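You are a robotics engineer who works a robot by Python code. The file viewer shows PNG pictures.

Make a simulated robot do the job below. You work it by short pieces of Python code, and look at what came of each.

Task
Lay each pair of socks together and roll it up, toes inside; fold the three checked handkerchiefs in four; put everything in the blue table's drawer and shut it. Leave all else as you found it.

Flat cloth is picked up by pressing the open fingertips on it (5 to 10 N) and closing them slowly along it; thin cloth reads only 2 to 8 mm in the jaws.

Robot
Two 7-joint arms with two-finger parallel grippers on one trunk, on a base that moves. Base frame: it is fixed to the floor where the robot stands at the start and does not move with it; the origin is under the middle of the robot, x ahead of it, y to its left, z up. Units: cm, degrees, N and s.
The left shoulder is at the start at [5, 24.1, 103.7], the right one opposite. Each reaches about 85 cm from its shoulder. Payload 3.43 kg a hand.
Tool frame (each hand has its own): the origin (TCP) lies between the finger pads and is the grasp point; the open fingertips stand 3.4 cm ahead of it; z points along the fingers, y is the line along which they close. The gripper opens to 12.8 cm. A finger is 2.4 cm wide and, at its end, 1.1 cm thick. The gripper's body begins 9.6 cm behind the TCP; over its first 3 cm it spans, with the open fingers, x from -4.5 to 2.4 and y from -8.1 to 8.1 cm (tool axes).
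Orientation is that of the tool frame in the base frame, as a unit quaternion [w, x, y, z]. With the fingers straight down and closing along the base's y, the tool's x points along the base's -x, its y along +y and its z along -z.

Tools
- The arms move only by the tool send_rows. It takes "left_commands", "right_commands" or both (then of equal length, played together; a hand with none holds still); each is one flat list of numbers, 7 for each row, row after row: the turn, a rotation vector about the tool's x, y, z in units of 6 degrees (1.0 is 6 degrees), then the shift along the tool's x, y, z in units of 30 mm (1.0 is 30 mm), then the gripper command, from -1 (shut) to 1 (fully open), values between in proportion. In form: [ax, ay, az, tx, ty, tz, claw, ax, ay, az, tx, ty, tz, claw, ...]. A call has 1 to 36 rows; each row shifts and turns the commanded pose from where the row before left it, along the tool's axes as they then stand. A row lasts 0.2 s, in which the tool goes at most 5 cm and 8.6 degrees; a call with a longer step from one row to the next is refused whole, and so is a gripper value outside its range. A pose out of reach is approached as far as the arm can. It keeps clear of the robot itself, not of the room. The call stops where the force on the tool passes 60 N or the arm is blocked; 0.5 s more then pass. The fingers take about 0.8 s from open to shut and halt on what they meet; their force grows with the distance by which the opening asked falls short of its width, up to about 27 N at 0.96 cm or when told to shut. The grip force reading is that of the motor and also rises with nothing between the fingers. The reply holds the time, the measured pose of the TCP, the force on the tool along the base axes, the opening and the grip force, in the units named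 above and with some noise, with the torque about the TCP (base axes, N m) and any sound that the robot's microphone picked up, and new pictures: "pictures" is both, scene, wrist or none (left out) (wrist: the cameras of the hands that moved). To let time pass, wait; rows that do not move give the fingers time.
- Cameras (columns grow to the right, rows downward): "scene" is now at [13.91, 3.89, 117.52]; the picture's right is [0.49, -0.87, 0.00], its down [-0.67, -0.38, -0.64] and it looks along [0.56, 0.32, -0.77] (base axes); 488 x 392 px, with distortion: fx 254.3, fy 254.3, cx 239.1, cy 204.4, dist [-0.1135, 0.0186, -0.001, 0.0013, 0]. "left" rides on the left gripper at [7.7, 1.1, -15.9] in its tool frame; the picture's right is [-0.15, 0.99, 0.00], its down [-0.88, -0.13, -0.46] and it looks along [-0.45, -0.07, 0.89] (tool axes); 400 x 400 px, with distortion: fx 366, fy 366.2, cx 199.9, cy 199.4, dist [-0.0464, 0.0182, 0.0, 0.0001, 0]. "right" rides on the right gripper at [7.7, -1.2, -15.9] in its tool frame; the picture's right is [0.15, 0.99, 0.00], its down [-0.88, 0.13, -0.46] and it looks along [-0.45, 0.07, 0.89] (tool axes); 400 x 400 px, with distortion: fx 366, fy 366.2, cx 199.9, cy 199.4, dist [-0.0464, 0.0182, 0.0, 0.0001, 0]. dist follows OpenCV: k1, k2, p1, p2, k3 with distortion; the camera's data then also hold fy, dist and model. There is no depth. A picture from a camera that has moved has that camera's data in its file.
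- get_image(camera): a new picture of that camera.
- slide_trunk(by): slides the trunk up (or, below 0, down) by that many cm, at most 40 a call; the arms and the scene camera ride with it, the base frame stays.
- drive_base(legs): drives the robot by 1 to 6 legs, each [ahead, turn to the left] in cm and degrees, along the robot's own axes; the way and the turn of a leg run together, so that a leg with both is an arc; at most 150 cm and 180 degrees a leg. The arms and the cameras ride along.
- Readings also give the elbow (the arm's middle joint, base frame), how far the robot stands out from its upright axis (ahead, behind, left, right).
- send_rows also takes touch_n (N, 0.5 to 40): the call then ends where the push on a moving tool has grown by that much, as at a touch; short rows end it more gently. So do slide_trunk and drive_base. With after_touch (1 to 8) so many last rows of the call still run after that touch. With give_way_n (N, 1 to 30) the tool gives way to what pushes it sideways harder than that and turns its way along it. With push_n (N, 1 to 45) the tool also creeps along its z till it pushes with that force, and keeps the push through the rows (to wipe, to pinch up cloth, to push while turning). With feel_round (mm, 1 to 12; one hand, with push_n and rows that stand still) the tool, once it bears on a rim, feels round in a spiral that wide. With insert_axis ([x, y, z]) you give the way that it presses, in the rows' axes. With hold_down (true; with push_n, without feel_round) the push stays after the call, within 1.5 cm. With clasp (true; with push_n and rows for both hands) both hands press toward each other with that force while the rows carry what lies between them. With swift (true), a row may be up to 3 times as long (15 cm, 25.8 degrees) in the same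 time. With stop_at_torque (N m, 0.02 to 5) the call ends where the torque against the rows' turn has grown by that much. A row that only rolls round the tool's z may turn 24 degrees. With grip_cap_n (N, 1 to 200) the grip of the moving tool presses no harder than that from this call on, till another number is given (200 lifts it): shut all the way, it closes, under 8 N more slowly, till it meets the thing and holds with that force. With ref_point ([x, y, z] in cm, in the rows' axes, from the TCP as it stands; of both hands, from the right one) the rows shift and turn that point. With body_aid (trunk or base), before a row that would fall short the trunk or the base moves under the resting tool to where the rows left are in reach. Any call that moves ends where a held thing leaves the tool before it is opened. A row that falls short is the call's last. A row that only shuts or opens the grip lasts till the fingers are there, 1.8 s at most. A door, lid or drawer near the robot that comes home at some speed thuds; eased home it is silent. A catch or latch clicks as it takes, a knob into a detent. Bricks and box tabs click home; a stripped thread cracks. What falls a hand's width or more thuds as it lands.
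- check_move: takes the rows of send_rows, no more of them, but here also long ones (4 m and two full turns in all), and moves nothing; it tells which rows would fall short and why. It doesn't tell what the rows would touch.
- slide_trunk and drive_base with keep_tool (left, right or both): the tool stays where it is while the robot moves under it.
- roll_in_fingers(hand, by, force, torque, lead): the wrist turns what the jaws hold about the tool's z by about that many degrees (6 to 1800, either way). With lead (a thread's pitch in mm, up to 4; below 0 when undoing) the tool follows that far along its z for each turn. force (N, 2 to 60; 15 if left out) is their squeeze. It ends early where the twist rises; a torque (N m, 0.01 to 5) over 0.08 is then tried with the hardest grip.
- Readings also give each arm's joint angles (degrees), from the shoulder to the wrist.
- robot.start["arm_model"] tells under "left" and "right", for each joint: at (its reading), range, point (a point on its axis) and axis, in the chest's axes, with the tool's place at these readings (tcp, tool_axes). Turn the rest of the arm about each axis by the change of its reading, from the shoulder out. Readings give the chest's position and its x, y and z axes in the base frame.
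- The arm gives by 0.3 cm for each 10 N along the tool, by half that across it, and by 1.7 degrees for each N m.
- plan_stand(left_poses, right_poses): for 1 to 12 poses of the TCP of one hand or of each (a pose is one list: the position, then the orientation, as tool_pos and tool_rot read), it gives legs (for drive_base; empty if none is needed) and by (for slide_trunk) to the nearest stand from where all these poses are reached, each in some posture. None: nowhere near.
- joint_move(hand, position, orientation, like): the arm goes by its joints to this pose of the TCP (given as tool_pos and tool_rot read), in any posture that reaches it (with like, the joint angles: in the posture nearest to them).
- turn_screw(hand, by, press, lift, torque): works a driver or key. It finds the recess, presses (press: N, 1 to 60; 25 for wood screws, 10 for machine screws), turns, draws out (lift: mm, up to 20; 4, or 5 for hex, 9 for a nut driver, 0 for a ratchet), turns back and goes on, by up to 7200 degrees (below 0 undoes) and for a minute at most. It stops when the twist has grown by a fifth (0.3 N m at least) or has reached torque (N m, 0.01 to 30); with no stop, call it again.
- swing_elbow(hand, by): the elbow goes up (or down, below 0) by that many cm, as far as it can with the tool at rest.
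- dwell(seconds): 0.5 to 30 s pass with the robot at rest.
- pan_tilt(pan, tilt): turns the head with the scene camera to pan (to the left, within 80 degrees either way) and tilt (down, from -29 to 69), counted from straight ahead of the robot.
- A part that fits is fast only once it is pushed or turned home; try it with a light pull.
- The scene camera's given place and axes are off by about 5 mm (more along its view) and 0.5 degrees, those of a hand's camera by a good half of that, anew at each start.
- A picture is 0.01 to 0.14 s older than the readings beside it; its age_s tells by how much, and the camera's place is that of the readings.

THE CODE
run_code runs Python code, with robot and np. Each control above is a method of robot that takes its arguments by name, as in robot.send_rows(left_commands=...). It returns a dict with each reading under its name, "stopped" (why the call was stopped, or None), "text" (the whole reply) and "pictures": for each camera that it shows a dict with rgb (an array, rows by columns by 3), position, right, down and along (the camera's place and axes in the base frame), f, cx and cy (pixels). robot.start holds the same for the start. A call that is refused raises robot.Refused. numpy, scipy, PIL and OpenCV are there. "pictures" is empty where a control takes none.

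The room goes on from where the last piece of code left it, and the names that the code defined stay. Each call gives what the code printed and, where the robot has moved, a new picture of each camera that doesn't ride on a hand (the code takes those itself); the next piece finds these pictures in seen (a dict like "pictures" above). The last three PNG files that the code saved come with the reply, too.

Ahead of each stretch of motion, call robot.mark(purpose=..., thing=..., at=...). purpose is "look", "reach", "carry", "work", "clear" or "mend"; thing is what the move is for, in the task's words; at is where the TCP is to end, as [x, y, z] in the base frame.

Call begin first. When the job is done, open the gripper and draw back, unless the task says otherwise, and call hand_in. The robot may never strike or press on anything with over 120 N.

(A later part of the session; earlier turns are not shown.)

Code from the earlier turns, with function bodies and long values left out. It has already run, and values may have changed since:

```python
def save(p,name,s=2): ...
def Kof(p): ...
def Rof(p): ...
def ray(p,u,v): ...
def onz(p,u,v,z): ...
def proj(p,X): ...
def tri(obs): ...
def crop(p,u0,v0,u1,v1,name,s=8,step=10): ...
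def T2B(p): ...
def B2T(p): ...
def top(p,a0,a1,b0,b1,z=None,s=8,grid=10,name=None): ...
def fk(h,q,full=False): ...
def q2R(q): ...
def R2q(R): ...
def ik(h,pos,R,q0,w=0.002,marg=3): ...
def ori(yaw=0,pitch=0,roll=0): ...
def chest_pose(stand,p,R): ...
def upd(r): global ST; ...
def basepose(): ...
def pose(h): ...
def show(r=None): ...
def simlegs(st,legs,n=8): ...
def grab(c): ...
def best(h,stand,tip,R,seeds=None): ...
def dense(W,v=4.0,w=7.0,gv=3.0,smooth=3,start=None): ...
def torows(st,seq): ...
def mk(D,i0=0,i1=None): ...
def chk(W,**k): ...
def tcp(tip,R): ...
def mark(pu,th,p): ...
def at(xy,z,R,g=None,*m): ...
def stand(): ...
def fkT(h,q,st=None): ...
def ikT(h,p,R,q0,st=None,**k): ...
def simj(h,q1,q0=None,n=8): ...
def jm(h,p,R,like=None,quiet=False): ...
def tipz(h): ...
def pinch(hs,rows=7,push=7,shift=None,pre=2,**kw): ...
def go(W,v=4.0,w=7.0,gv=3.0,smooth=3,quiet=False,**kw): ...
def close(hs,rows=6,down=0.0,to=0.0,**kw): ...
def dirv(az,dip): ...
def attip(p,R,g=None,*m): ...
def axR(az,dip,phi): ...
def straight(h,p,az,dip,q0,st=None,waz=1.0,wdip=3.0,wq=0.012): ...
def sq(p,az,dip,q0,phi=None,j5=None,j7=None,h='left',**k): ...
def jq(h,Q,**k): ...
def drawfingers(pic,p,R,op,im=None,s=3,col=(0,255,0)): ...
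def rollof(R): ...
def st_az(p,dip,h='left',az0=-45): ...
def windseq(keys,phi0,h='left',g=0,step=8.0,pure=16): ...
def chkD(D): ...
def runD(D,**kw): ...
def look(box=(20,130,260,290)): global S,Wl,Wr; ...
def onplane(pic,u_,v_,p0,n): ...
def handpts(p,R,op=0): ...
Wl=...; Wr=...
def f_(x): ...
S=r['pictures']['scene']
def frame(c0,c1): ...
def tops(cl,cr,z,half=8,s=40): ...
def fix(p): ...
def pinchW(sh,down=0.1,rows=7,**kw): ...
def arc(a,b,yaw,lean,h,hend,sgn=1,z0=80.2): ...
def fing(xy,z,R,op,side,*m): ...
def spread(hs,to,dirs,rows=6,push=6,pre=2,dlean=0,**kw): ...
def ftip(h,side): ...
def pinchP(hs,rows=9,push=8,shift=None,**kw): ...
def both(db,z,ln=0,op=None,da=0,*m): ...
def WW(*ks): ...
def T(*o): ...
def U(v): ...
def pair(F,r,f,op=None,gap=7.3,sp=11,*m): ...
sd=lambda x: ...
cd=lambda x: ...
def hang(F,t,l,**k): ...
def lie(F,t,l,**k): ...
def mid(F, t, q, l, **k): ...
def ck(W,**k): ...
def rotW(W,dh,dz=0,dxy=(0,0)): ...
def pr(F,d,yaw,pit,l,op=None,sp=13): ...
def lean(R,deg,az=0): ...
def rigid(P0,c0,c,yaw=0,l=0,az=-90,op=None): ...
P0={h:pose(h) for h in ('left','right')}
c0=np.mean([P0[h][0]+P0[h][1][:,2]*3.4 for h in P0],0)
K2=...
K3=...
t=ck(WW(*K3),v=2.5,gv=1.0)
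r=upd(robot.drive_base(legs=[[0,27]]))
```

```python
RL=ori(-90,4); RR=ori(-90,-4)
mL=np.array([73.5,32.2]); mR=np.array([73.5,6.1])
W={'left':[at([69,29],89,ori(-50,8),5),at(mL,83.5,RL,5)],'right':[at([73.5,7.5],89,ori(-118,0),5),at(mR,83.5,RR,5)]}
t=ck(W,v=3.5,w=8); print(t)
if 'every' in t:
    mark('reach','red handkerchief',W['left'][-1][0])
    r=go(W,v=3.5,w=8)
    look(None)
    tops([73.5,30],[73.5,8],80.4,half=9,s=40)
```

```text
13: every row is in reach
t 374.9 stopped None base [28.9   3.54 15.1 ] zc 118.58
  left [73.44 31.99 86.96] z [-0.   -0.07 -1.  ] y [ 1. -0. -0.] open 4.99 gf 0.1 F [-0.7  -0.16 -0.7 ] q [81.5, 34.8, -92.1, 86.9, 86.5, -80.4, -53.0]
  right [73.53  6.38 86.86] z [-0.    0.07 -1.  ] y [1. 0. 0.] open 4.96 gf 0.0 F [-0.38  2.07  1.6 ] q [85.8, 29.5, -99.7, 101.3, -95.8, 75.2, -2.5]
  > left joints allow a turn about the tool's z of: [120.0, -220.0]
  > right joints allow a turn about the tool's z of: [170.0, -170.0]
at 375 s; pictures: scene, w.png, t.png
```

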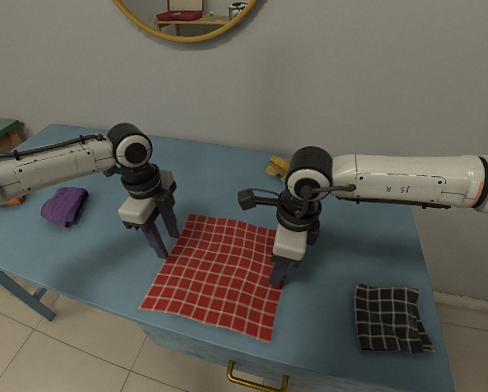

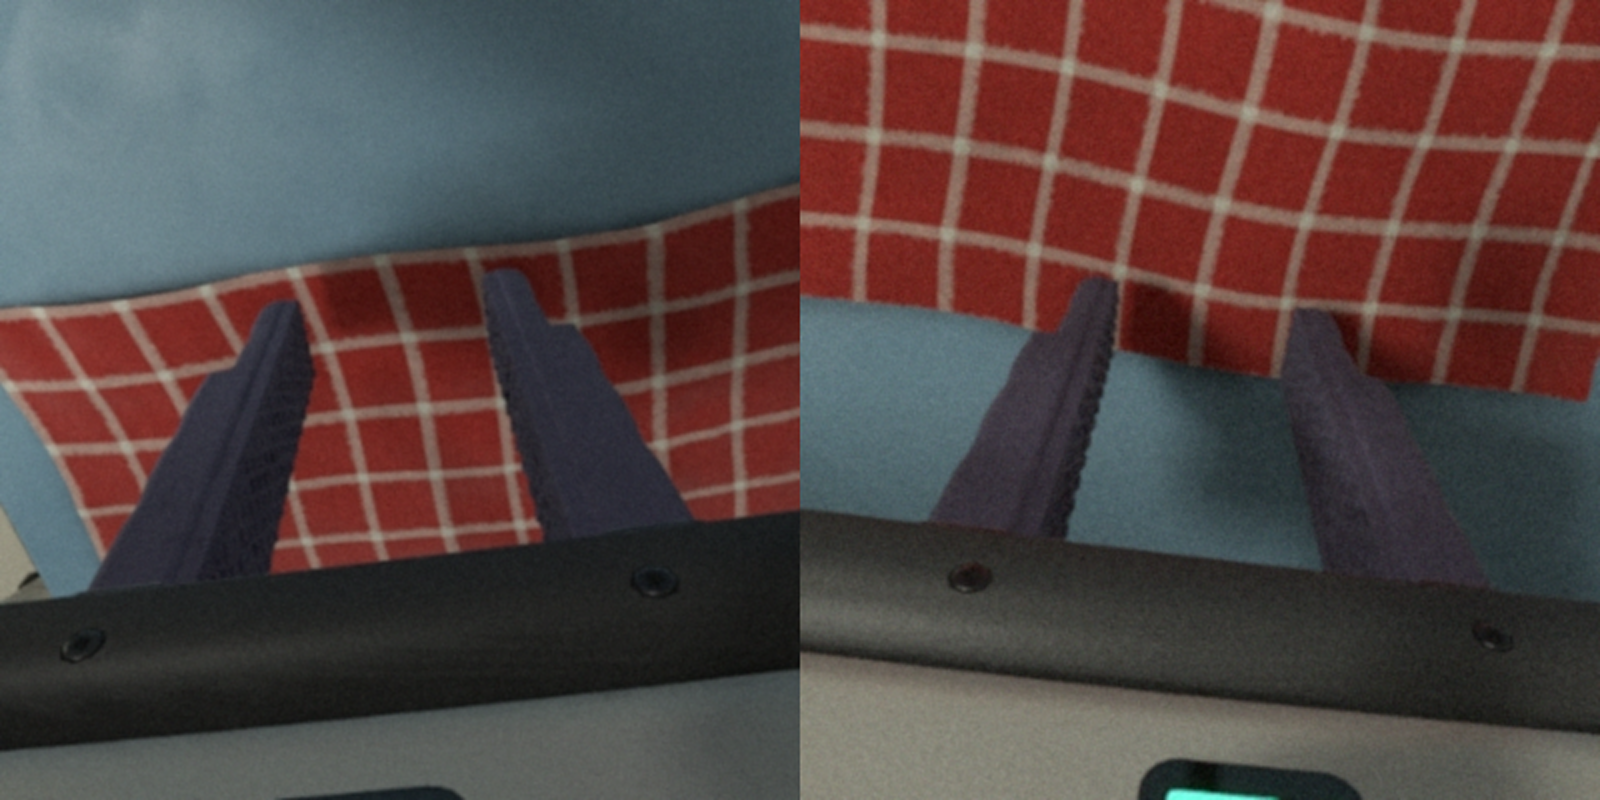

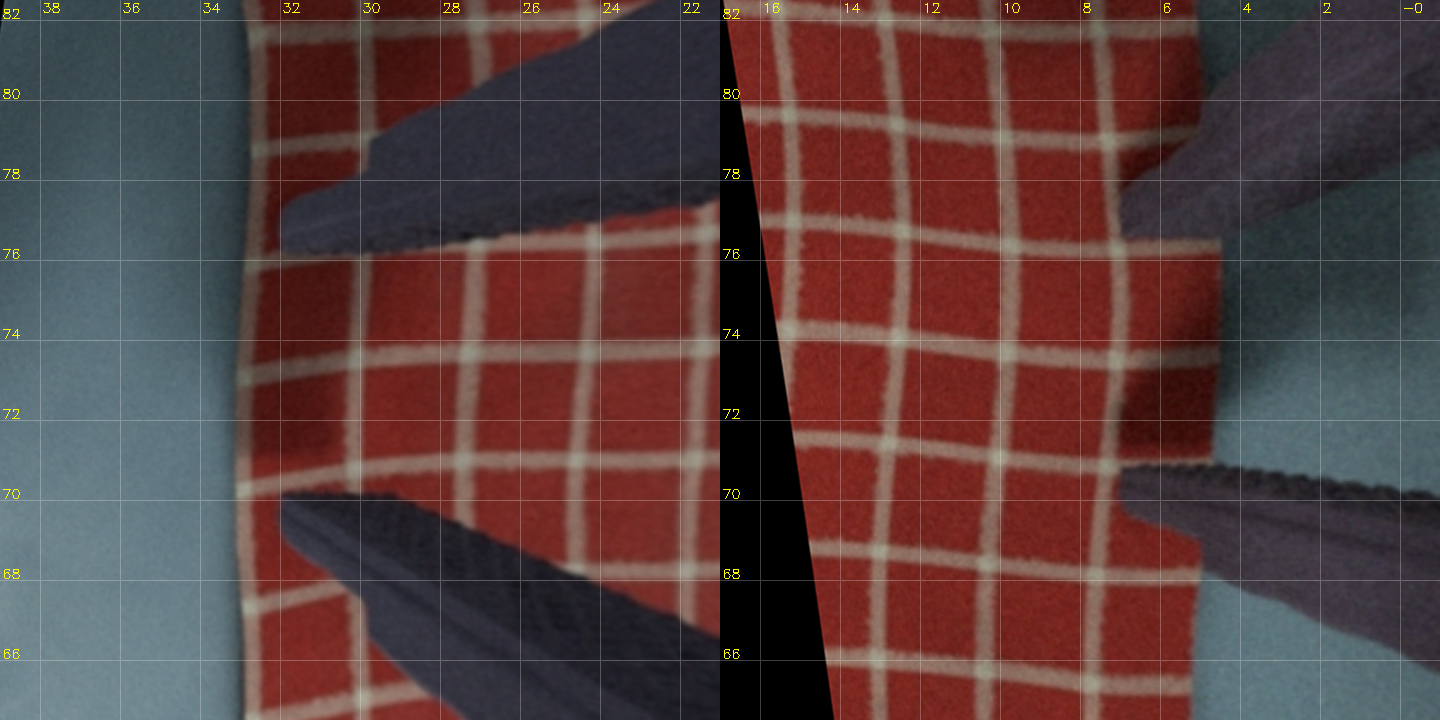

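```python
mL=np.array([73.35,31.65]); mR=np.array([73.55,6.6])
W={'left':[at(mL,81.4,RL,5),at(mL,80.15,RL,5)],'right':[at(mR,81.4,RR,5),at(mR,80.15,RR,5)]}
mark('work','red handkerchief',W['left'][-1][0])
r=go(W,v=1.6,smooth=2,quiet=True)
r=pinchP(['left','right'],rows=9,push=8,shift={'left':[-1.0,0],'right':[-1.0,0]})
P0={h:pose(h) for h in ('left','right')}
c0=np.mean([P0[h][0]+P0[h][1][:,2]*3.4 for h in P0],0); print(c0)
K0=[rigid(P0,c0,[71.5,c0[1],85])]
K1=[rigid(P0,c0,[66,19,93],0,8,180),rigid(P0,c0,[56,19,95],0,22,180),rigid(P0,c0,[50,19,94],0,30,180)]
K2=[rigid(P0,c0,[50,19,87],0,32,180),rigid(P0,c0,[56,19,83.5],0,36,180),rigid(P0,c0,[65,19,82.3],0,38,180),rigid(P0,c0,[71.5,19,81.3],0,38,180)]
print(ck(WW(*K0,*K1,*K2),v=3))
r=go(WW(*K0),v=2,smooth=2)
look(None)
```

```text
t 379.1 stopped None base [28.89  3.53 15.1 ] zc 118.63
  left [72.54 31.35 83.6 ] z [ 0.02 -0.07 -1.  ] y [1.   0.01 0.01] open 0.7 gf 2.9 F [ 1.92 -0.31  7.1 ] q [78.7, 35.3, -94.6, 88.4, 83.9, -75.3, -50.8]
  right [72.61  6.95 83.6 ] z [ 0.01  0.07 -1.  ] y [ 1.   -0.    0.01] open 0.2 gf 20.1 F [3.57 2.06 7.3 ] q [82.3, 27.8, -101.6, 100.6, -100.1, 72.3, -0.2]
  > left joints allow a turn about the tool's z of: [120.0, -220.0]
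  > right joints allow a turn about the tool's z of: [200.0, -170.0]
[72.62 19.15 80.21]
22: left hand would fall short: row 21, 22 (row 21: the arm is stretched; short by 0.8 cm and 0.0 degrees
t 380.4 stopped None base [28.9   3.54 15.1 ] zc 118.63
  left [71.4  31.39 87.97] z [ 0.   -0.07 -1.  ] y [1.   0.01 0.  ] open 0.2 gf 23.8 F [-1.29  0.82 -0.9 ] q [82.4, 37.6, -92.3, 93.4, 86.5, -80.9, -48.6]
  right [71.41  6.91 88.01] z [ 0.    0.07 -1.  ] y [ 1. -0.  0.] open 0.2 gf 20.0 F [ 1.05  1.63 -2.2 ] q [86.4, 29.1, -98.7, 105.5, -96.2, 76.7, 2.3]
  > left joints allow a turn about the tool's z of: [120.0, -220.0]
  > right joints allow a turn about the tool's z of: [170.0, -170.0]
at 380 s; pictures: scene, w.png
```

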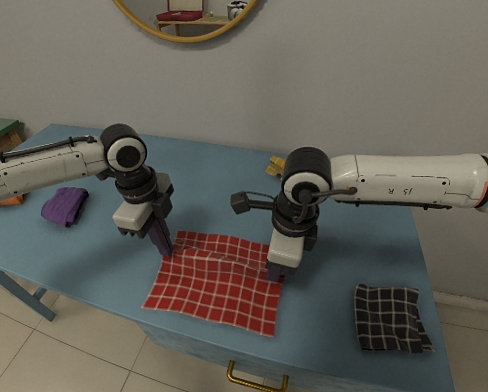

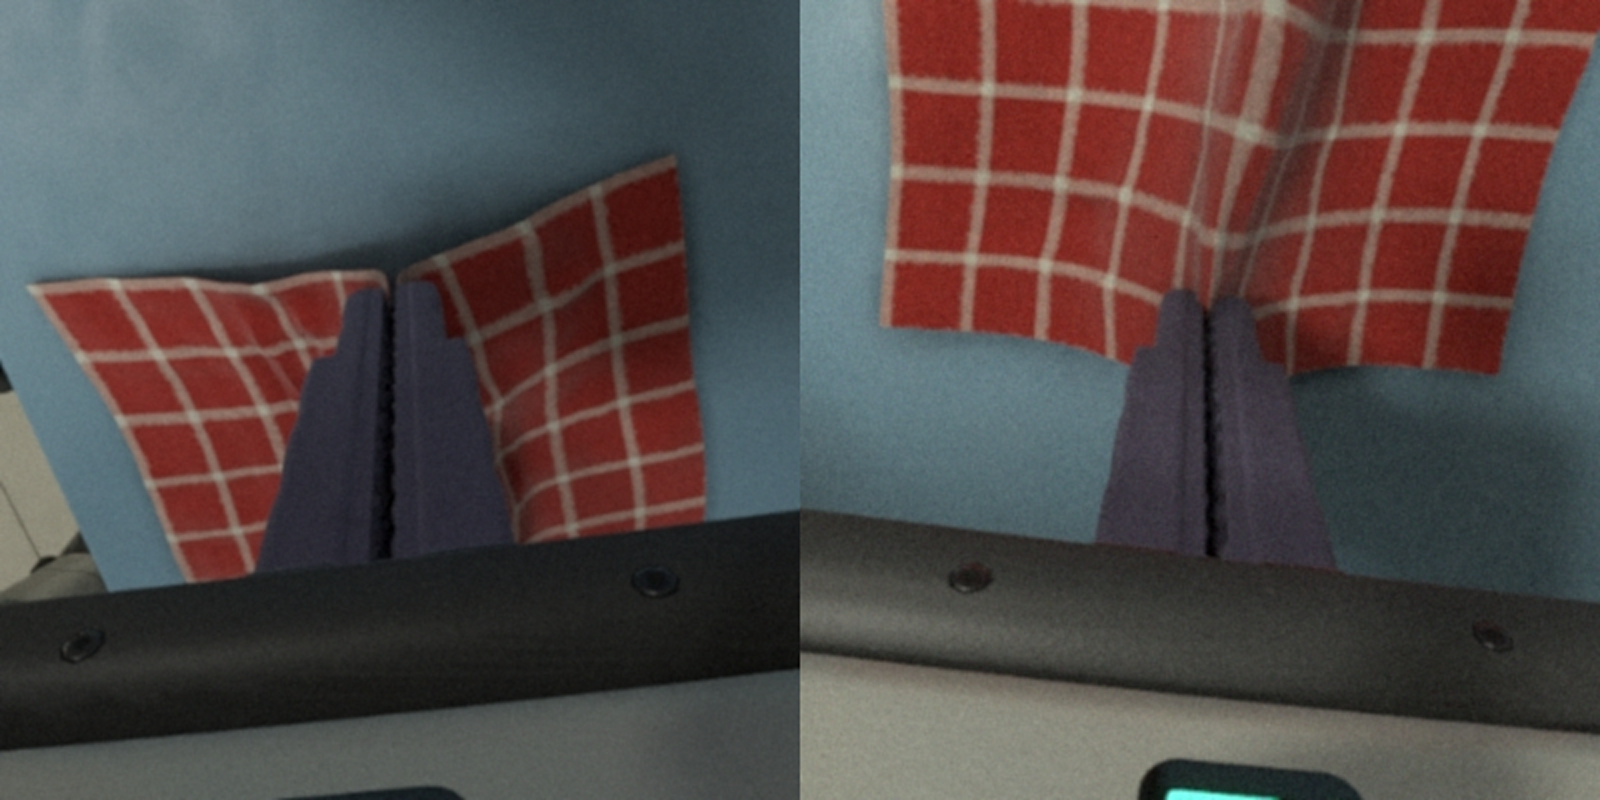

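```python
bc=17.5
K1=[rigid(P0,c0,[66,18.5,93],0,8,180),rigid(P0,c0,[56,bc,95],0,22,180),rigid(P0,c0,[50,bc,94],0,30,180)]
K2=[rigid(P0,c0,[50,bc,87],0,32,180),rigid(P0,c0,[56,bc,83.5],0,34,180),rigid(P0,c0,[65,bc,82.3],0,32,180),rigid(P0,c0,[71,bc,81.2],0,30,180)]
K3=[rigid(P0,c0,[71.2,bc,81.5],0,30,180,op=2),rigid(P0,c0,[74.5,bc,82.6],0,18,180,op=2.4),rigid(P0,c0,[75,bc,87],0,6,180,op=4)]
t=ck(WW(*K1,*K2,*K3),v=3); print(t)
if 'every' in t:
    mark('work','red handkerchief',K2[-1][0][0])
    r=go(WW(*K1,*K2),v=3,w=6)
    look(None)
    top(fix(S),52,92,-2,42,z=80.5,s=22,grid=5,name='t.png')
```

```text
25: every row is in reach
t 385.2 stopped None base [28.89  3.53 15.1 ] zc 118.61
  left [72.57 29.63 84.18] z [-0.48 -0.08 -0.87] y [ 0.88  0.01 -0.48] open 0.2 gf 23.5 F [-0.27  1.82 -1.8 ] q [77.9, 10.0, -95.2, 42.9, 100.6, -102.3, -69.9]
  right [72.72  5.31 84.15] z [-0.49  0.07 -0.87] y [ 0.87 -0.01 -0.49] open 0.2 gf 20.1 F [-1.92 -1.94 -0.9 ] q [76.1, 24.1, -93.5, 72.4, -71.2, 87.3, -27.8]
  > left joints allow a turn about the tool's z of: [100.0, -240.0]
  > right joints allow a turn about the tool's z of: [220.0, -140.0]
at 385 s; pictures: scene, w.png, t.png
```

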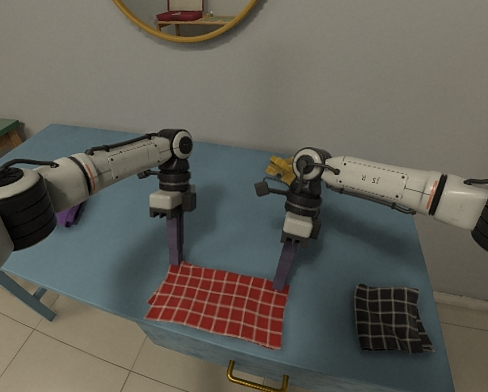

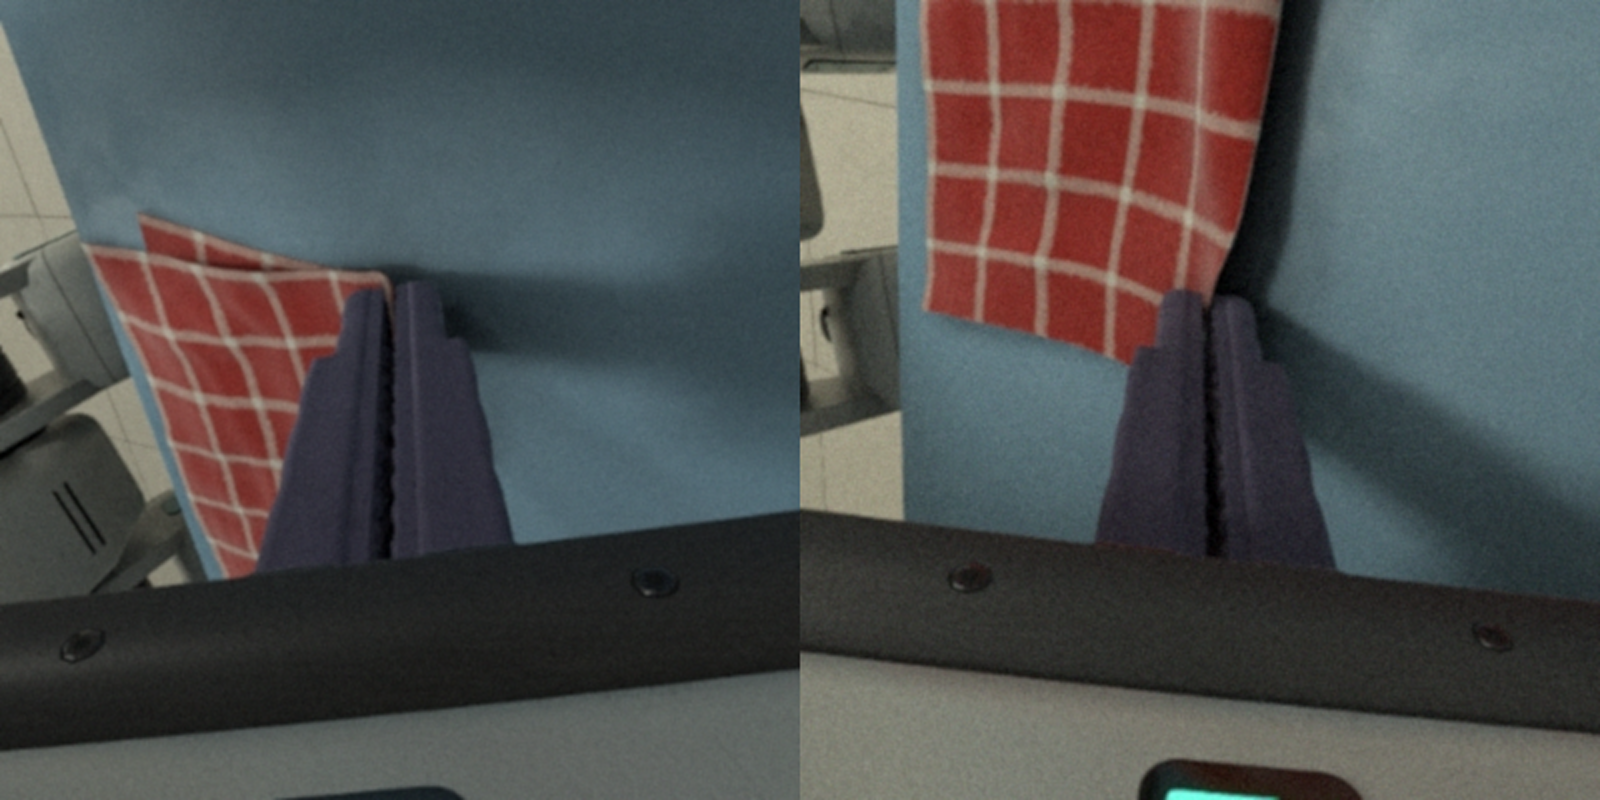

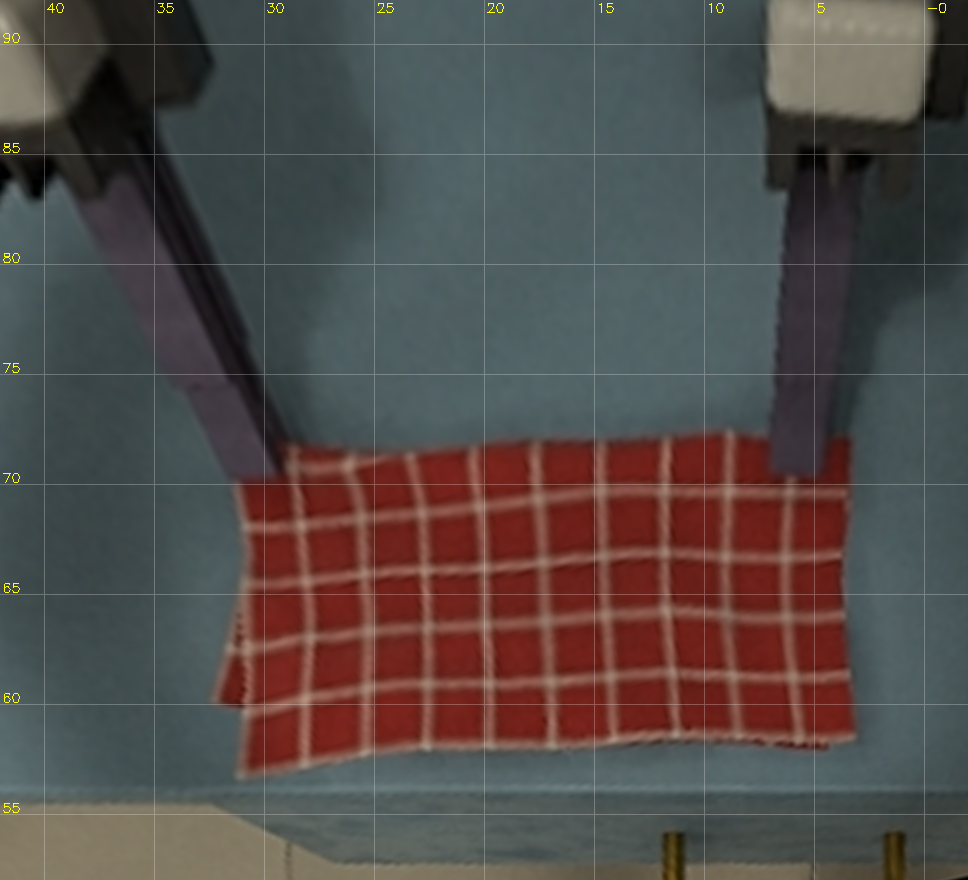

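```python
K3=[rigid(P0,c0,[72.2,bc,81.1],0,27,180),rigid(P0,c0,[72.4,bc,81.4],0,27,180,op=2),rigid(P0,c0,[75.6,bc,82.6],0,15,180,op=2.4)]
W=WW(*K3)
RL=ori(0,13); RR=ori(-180,13)
mL=np.array([62.8,17.5]); mR=np.array([72.4,17.3])
W['left']+=[at([72,30],88,ori(-70,6),4),at([63,25],88.5,ori(-25,12),6),at(mL,86,RL,7),at(mL,83.3,RL,7)]
W['right']+=[at([76,6],88,ori(-108,-2),4),at([75,11],88.5,ori(-155,9),6),at(mR,86,RR,7),at(mR,83.3,RR,7)]
t=ck(W,v=3,w=8,gv=1.2); print(t)
if 'every' in t:
    mark('reach','red handkerchief',W['left'][-1][0])
    r=go(W,v=3,w=8,gv=1.2)
    look(None)
    tops([63,17.5],[70,17.5],80.5,half=9,s=40)
```

```text
19: every row is in reach
t 389.5 stopped None base [28.9   3.54 15.1 ] zc 118.56
  left [63.02 17.5  86.89] z [ 0.22  0.   -0.97] y [0. 1. 0.] open 6.99 gf 0.1 F [-0.13 -0.06  0.1 ] q [80.4, 26.4, -98.3, 121.9, 63.0, -82.4, 83.5]
  right [72.18 17.29 86.75] z [-0.23  0.   -0.97] y [-0. -1. -0.] open 6.99 gf 0.1 F [-0.45  0.5   3.2 ] q [84.1, 4.7, -98.0, 67.9, -79.3, 82.6, 76.8]
  > left joints allow a turn about the tool's z of: [270.0, -110.0]
  > right joints allow a turn about the tool's z of: [100.0, -250.0]
at 390 s; pictures: scene, w.png, t.png
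```

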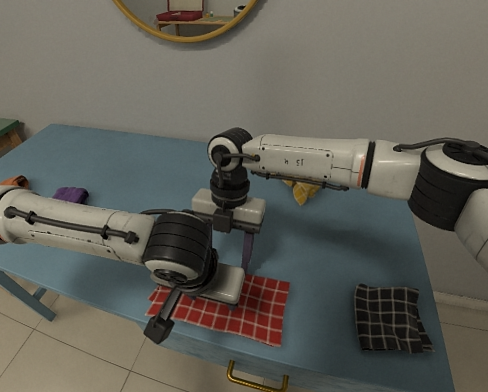

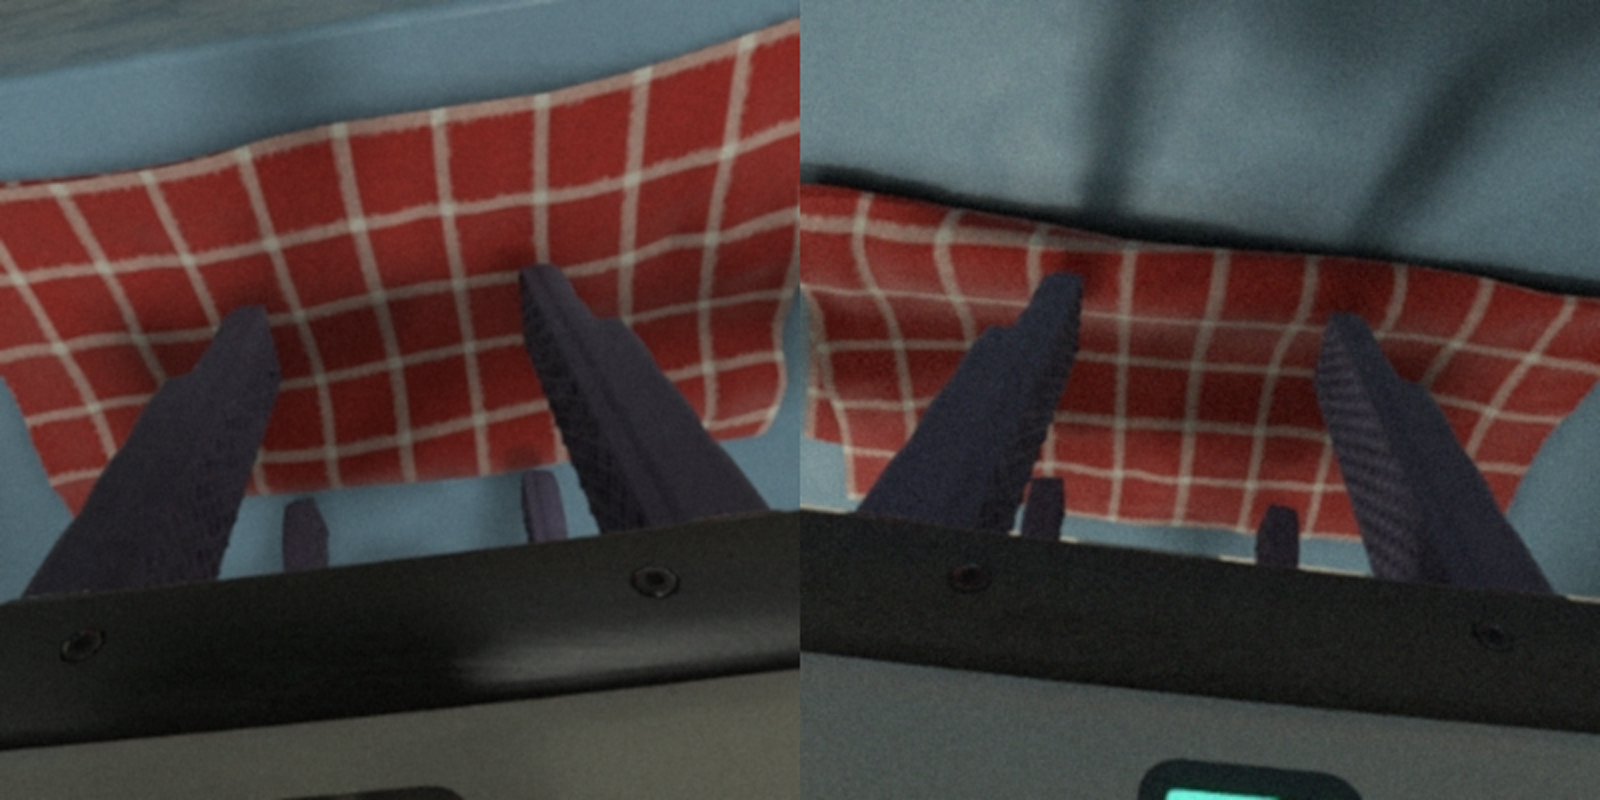

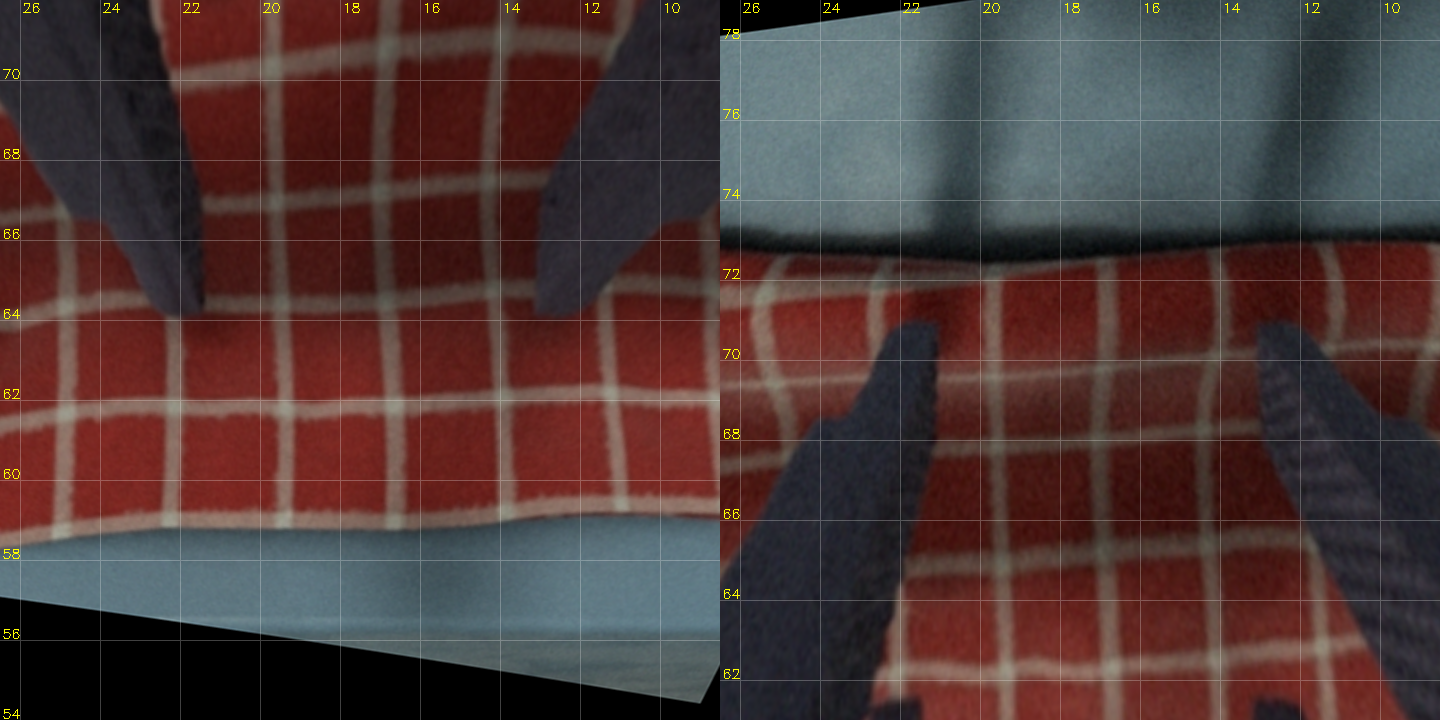

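```python
mL=np.array([63.0,17.3]); mR=np.array([71.6,17.1])
W={'left':[at(mL,81.6,RL,7.6),at(mL,80.25,RL,7.6)],'right':[at(mR,81.6,RR,7.6),at(mR,80.25,RR,7.6)]}
mark('work','red handkerchief',W['left'][-1][0])
r=go(W,v=1.5,smooth=2,quiet=True)
r=pinchP(['left','right'],rows=13,push=8,shift={'left':[1.4,0],'right':[1.4,0]})
P0={h:pose(h) for h in ('left','right')}
c0=np.mean([P0[h][0]+P0[h][1][:,2]*3.4 for h in P0],0); print(c0)
r=go(WW(rigid(P0,c0,c0+[0,0,0.3]),rigid(P0,c0,c0+[0,0,3.5])),v=1.5,smooth=2)
look(None)
```

```text
t 394.8 stopped None base [28.89  3.53 15.1 ] zc 118.56
  left [64.63 17.22 83.72] z [ 0.23 -0.   -0.97] y [ 0.01  1.   -0.  ] open 0.29 gf 8.1 F [-2.46  0.84  8.3 ] q [76.9, 24.8, -100.1, 116.2, 59.3, -79.2, 80.6]
  right [72.42 17.14 83.73] z [-0.22  0.   -0.97] y [ 0.   -1.   -0.01] open 0.35 gf 6.0 F [-3.8   0.71 11.  ] q [81.1, 4.0, -99.5, 65.5, -81.1, 80.1, 75.0]
  > left joints allow a turn about the tool's z of: [270.0, -130.0]
  > right joints allow a turn about the tool's z of: [100.0, -240.0]
[68.53 17.19 80.41]
t 396.0 stopped None base [28.9   3.54 15.1 ] zc 118.56
  left [64.64 17.38 86.91] z [ 0.22 -0.   -0.97] y [ 0.  1. -0.] open 0.29 gf 7.2 F [-1.3   1.36  0.2 ] q [79.7, 25.5, -96.9, 118.5, 63.6, -82.3, 80.4]
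  right [72.57 17.08 86.84] z [-0.22  0.   -0.98] y [-0. -1. -0.] open 0.29 gf 5.0 F [-1.31  1.04 -0.9 ] q [84.2, 5.1, -97.9, 68.0, -79.6, 82.7, 76.6]
  > left joints allow a turn about the tool's z of: [260.0, -120.0]
  > right joints allow a turn about the tool's z of: [100.0, -240.0]
at 396 s; pictures: scene, w.png
```

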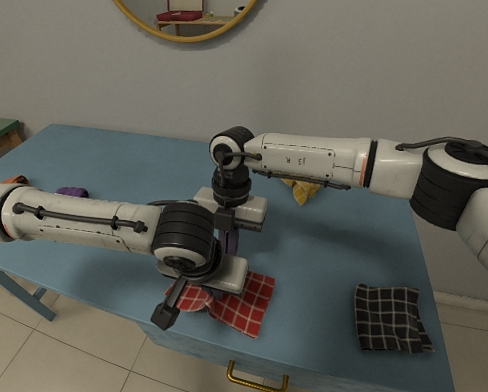

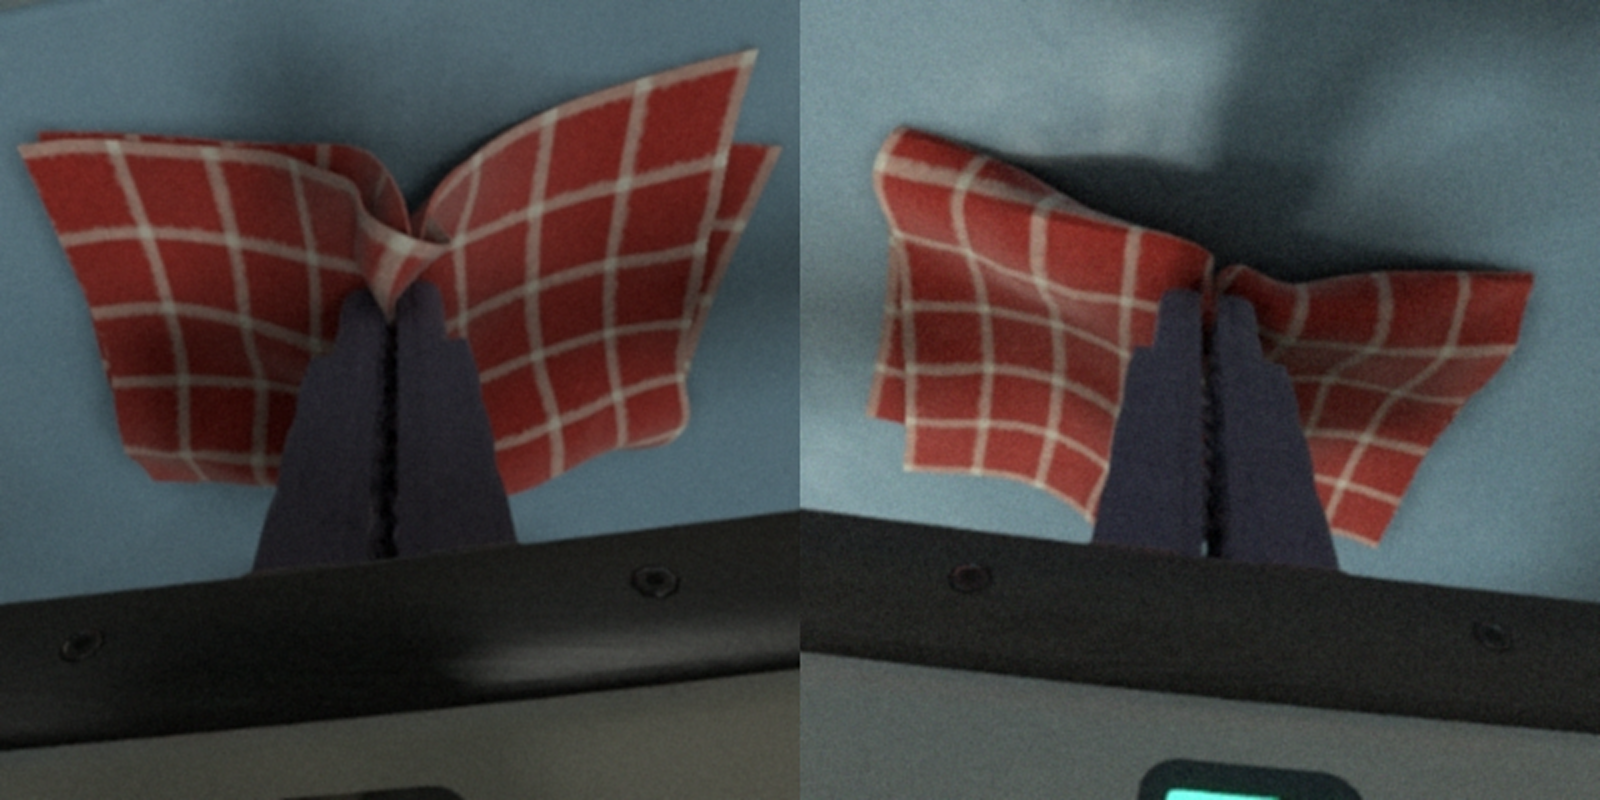

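```python
K1=[rigid(P0,c0,[68.5,13,91],0,5),rigid(P0,c0,[68.5,4,93.5],0,25),rigid(P0,c0,[68.5,-3,92.5],0,44)]
K2=[rigid(P0,c0,[68.5,1,87],0,44),rigid(P0,c0,[68.5,6,83.2],0,42),rigid(P0,c0,[68.5,10,81.5],0,40)]
K3=[rigid(P0,c0,[68.5,10.3,82],0,40,op=2.4),rigid(P0,c0,[68.5,15,83.6],0,28,op=2.8),rigid(P0,c0,[68.5,16,90],0,6,op=4)]
t=ck(WW(*K1,*K2,*K3),v=3); print(t)
t=ck(WW(*K1),v=3); print(t)
if 'every' in t:
    mark('work','red handkerchief',K1[-1][0][0])
    r=go(WW(*K1),v=3,w=6)
    look(None)
    crop(S,220,200,420,380,'c.png',s=6,step=10)
```

```text
22: right hand would fall short: row 15, 16 (row 15: the arm would meet the robot's body; short by 2.5 cm and 1.0 degrees
11: every row is in reach
t 398.9 stopped None base [28.9   3.54 15.1 ] zc 118.7
  left [64.67 -0.69 94.82] z [ 0.23 -0.68 -0.7 ] y [ 0.    0.72 -0.7 ] open 0.29 gf 7.4 F [-1.31  1.04 -1.8 ] q [65.9, 21.4, -81.4, 117.8, 63.9, -54.1, 84.6]
  right [72.48 -0.66 95.  ] z [-0.23 -0.67 -0.7 ] y [ 0.   -0.72  0.69] open 0.29 gf 5.0 F [ 0.03  2.88 -1.9 ] q [100.7, 3.9, -120.7, 73.1, -65.4, 110.5, 81.8]
  > left joints allow a turn about the tool's z of: [360.0, -120.0]
  > right joints allow a turn about the tool's z of: [100.0, -250.0]
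at 399 s; pictures: scene, w.png, c.png
```

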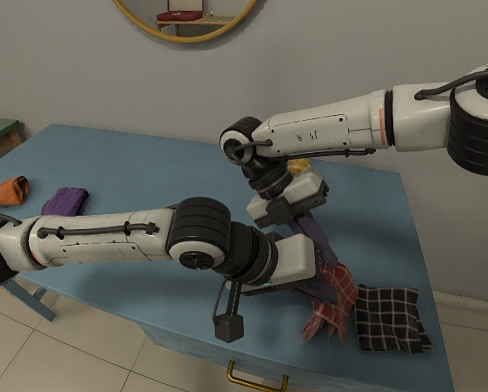

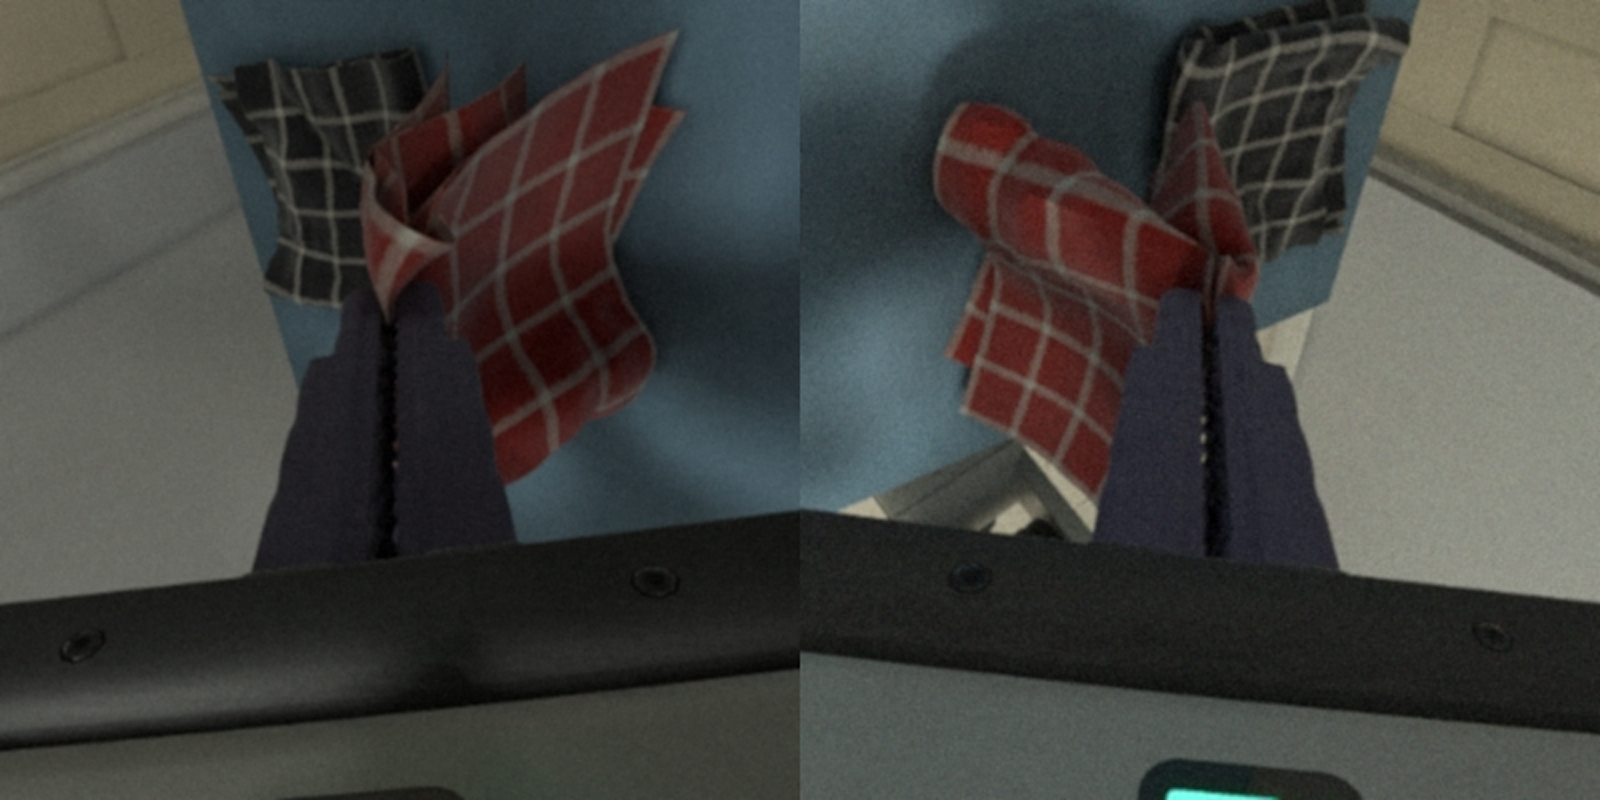

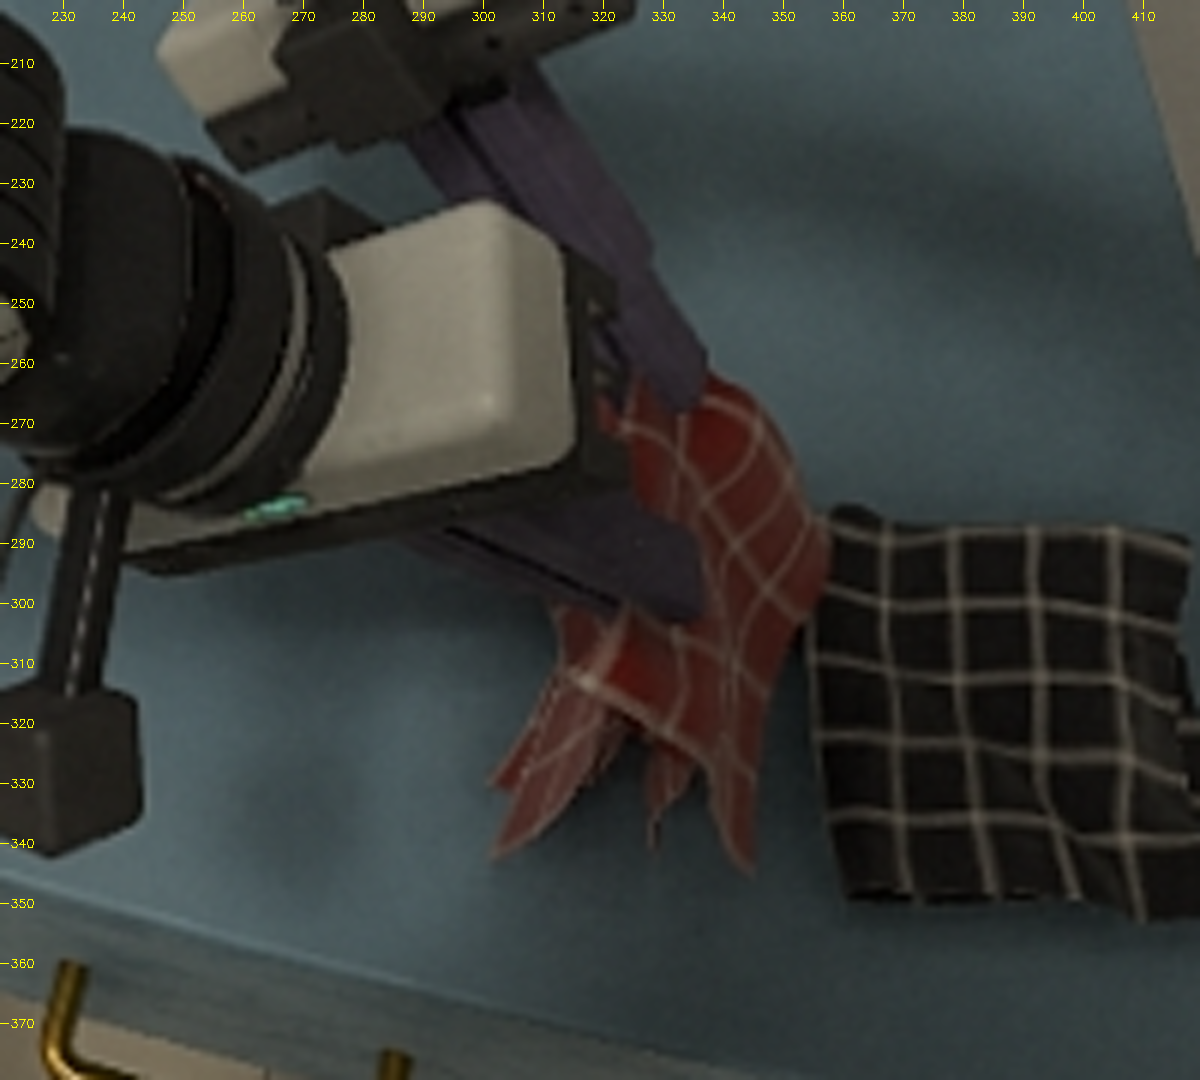

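```python
Sf=fix(S)
print('top',T((Wl,339,16),(Wr,82,205)))
print('inner',T((Wl,342,56),(Wr,74,177)))
print('lobe',T((Wl,327,178),(Wr,68,80)),T((Wl,322,160),(Wr,70,95)))
print('mid',T((Wl,305,118),(Wr,97,130)))
print('c3',T((Wl,262,31),(Sf,328.5,341)),'c4',T((Wl,224,27),(Sf,345,346)))
for h in ['left','right']: print(h,tipz(h),ftip(h,1))
```

```text
top (array([60.7, -1.1, 80.7]), [0.16, 0.16])
inner (array([63.4, -1. , 80. ]), [0.13, 0.13])
lobe (array([72.7, -0.6, 81.4]), [0.11, 0.11]) (array([71.4, -1.1, 81.1]), [0.12, 0.12])
mid (array([68.1, -2.9, 81.1]), [0.03, 0.03])
c3 (array([61.3, -5.3, 82.8]), [0.04, 0.04]) c4 (array([61. , -8.3, 83.1]), [0.15, 0.15])
left 92.28753121604372 [65.45 -2.61 92.07]
right 92.44222760891292 [71.71 -3.34 92.98]
at 399 s; pictures: none, as the robot has not moved
```

```python
for le,be in [(36,9.5),(32,9.5),(28,9.5)]:
    K2=[rigid(P0,c0,[68.5,-1.8,93.3],0,50),rigid(P0,c0,[68.5,3,90.2],0,48),rigid(P0,c0,[68.5,7,85.3],0,(48+le)/2-2),rigid(P0,c0,[68.5,be,81.5],0,le)]
    K3=[rigid(P0,c0,[68.5,be+.3,81.9],0,le,op=2.4),rigid(P0,c0,[68.5,be+5,83.5],0,16,op=2.8),rigid(P0,c0,[68.5,be+5.5,90],0,3,op=4)]
    t=ck(WW(*K2,*K3),v=2.5); print(le,t)
    if 'every' in t: break
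if 'every' in t:
    mark('work','red handkerchief',K2[-1][0][0])
    r=go(WW(*K2),v=2.5,w=6)
    look(None)
```

```text
36 16: every row is in reach
t 401.5 stopped None base [28.89  3.53 15.1 ] zc 118.61
  left [64.61 11.11 84.77] z [ 0.23 -0.58 -0.78] y [ 0.01  0.81 -0.59] open 0.29 gf 7.4 F [ 0.29  0.21 -0.7 ] q [60.5, 38.5, -87.3, 116.6, 66.7, -48.1, 65.3]
  right [72.29 10.27 85.85] z [-0.23 -0.6  -0.77] y [ 0.   -0.79  0.62] open 0.29 gf 5.2 F [-2.55  1.73 -0.4 ] q [85.3, -18.4, -125.4, 37.0, -66.5, 106.4, 70.8]
  > right hand out of reach, approached as far as the arm can: row 9 (row 9: the arm would meet the robot's body; short by 1.4 cm and 1.0 degrees)
  > left joints allow a turn about the tool's z of: [360.0, -140.0]
  > right joints allow a turn about the tool's z of: [0.0, -240.0]
at 402 s; pictures: scene, w.png
```

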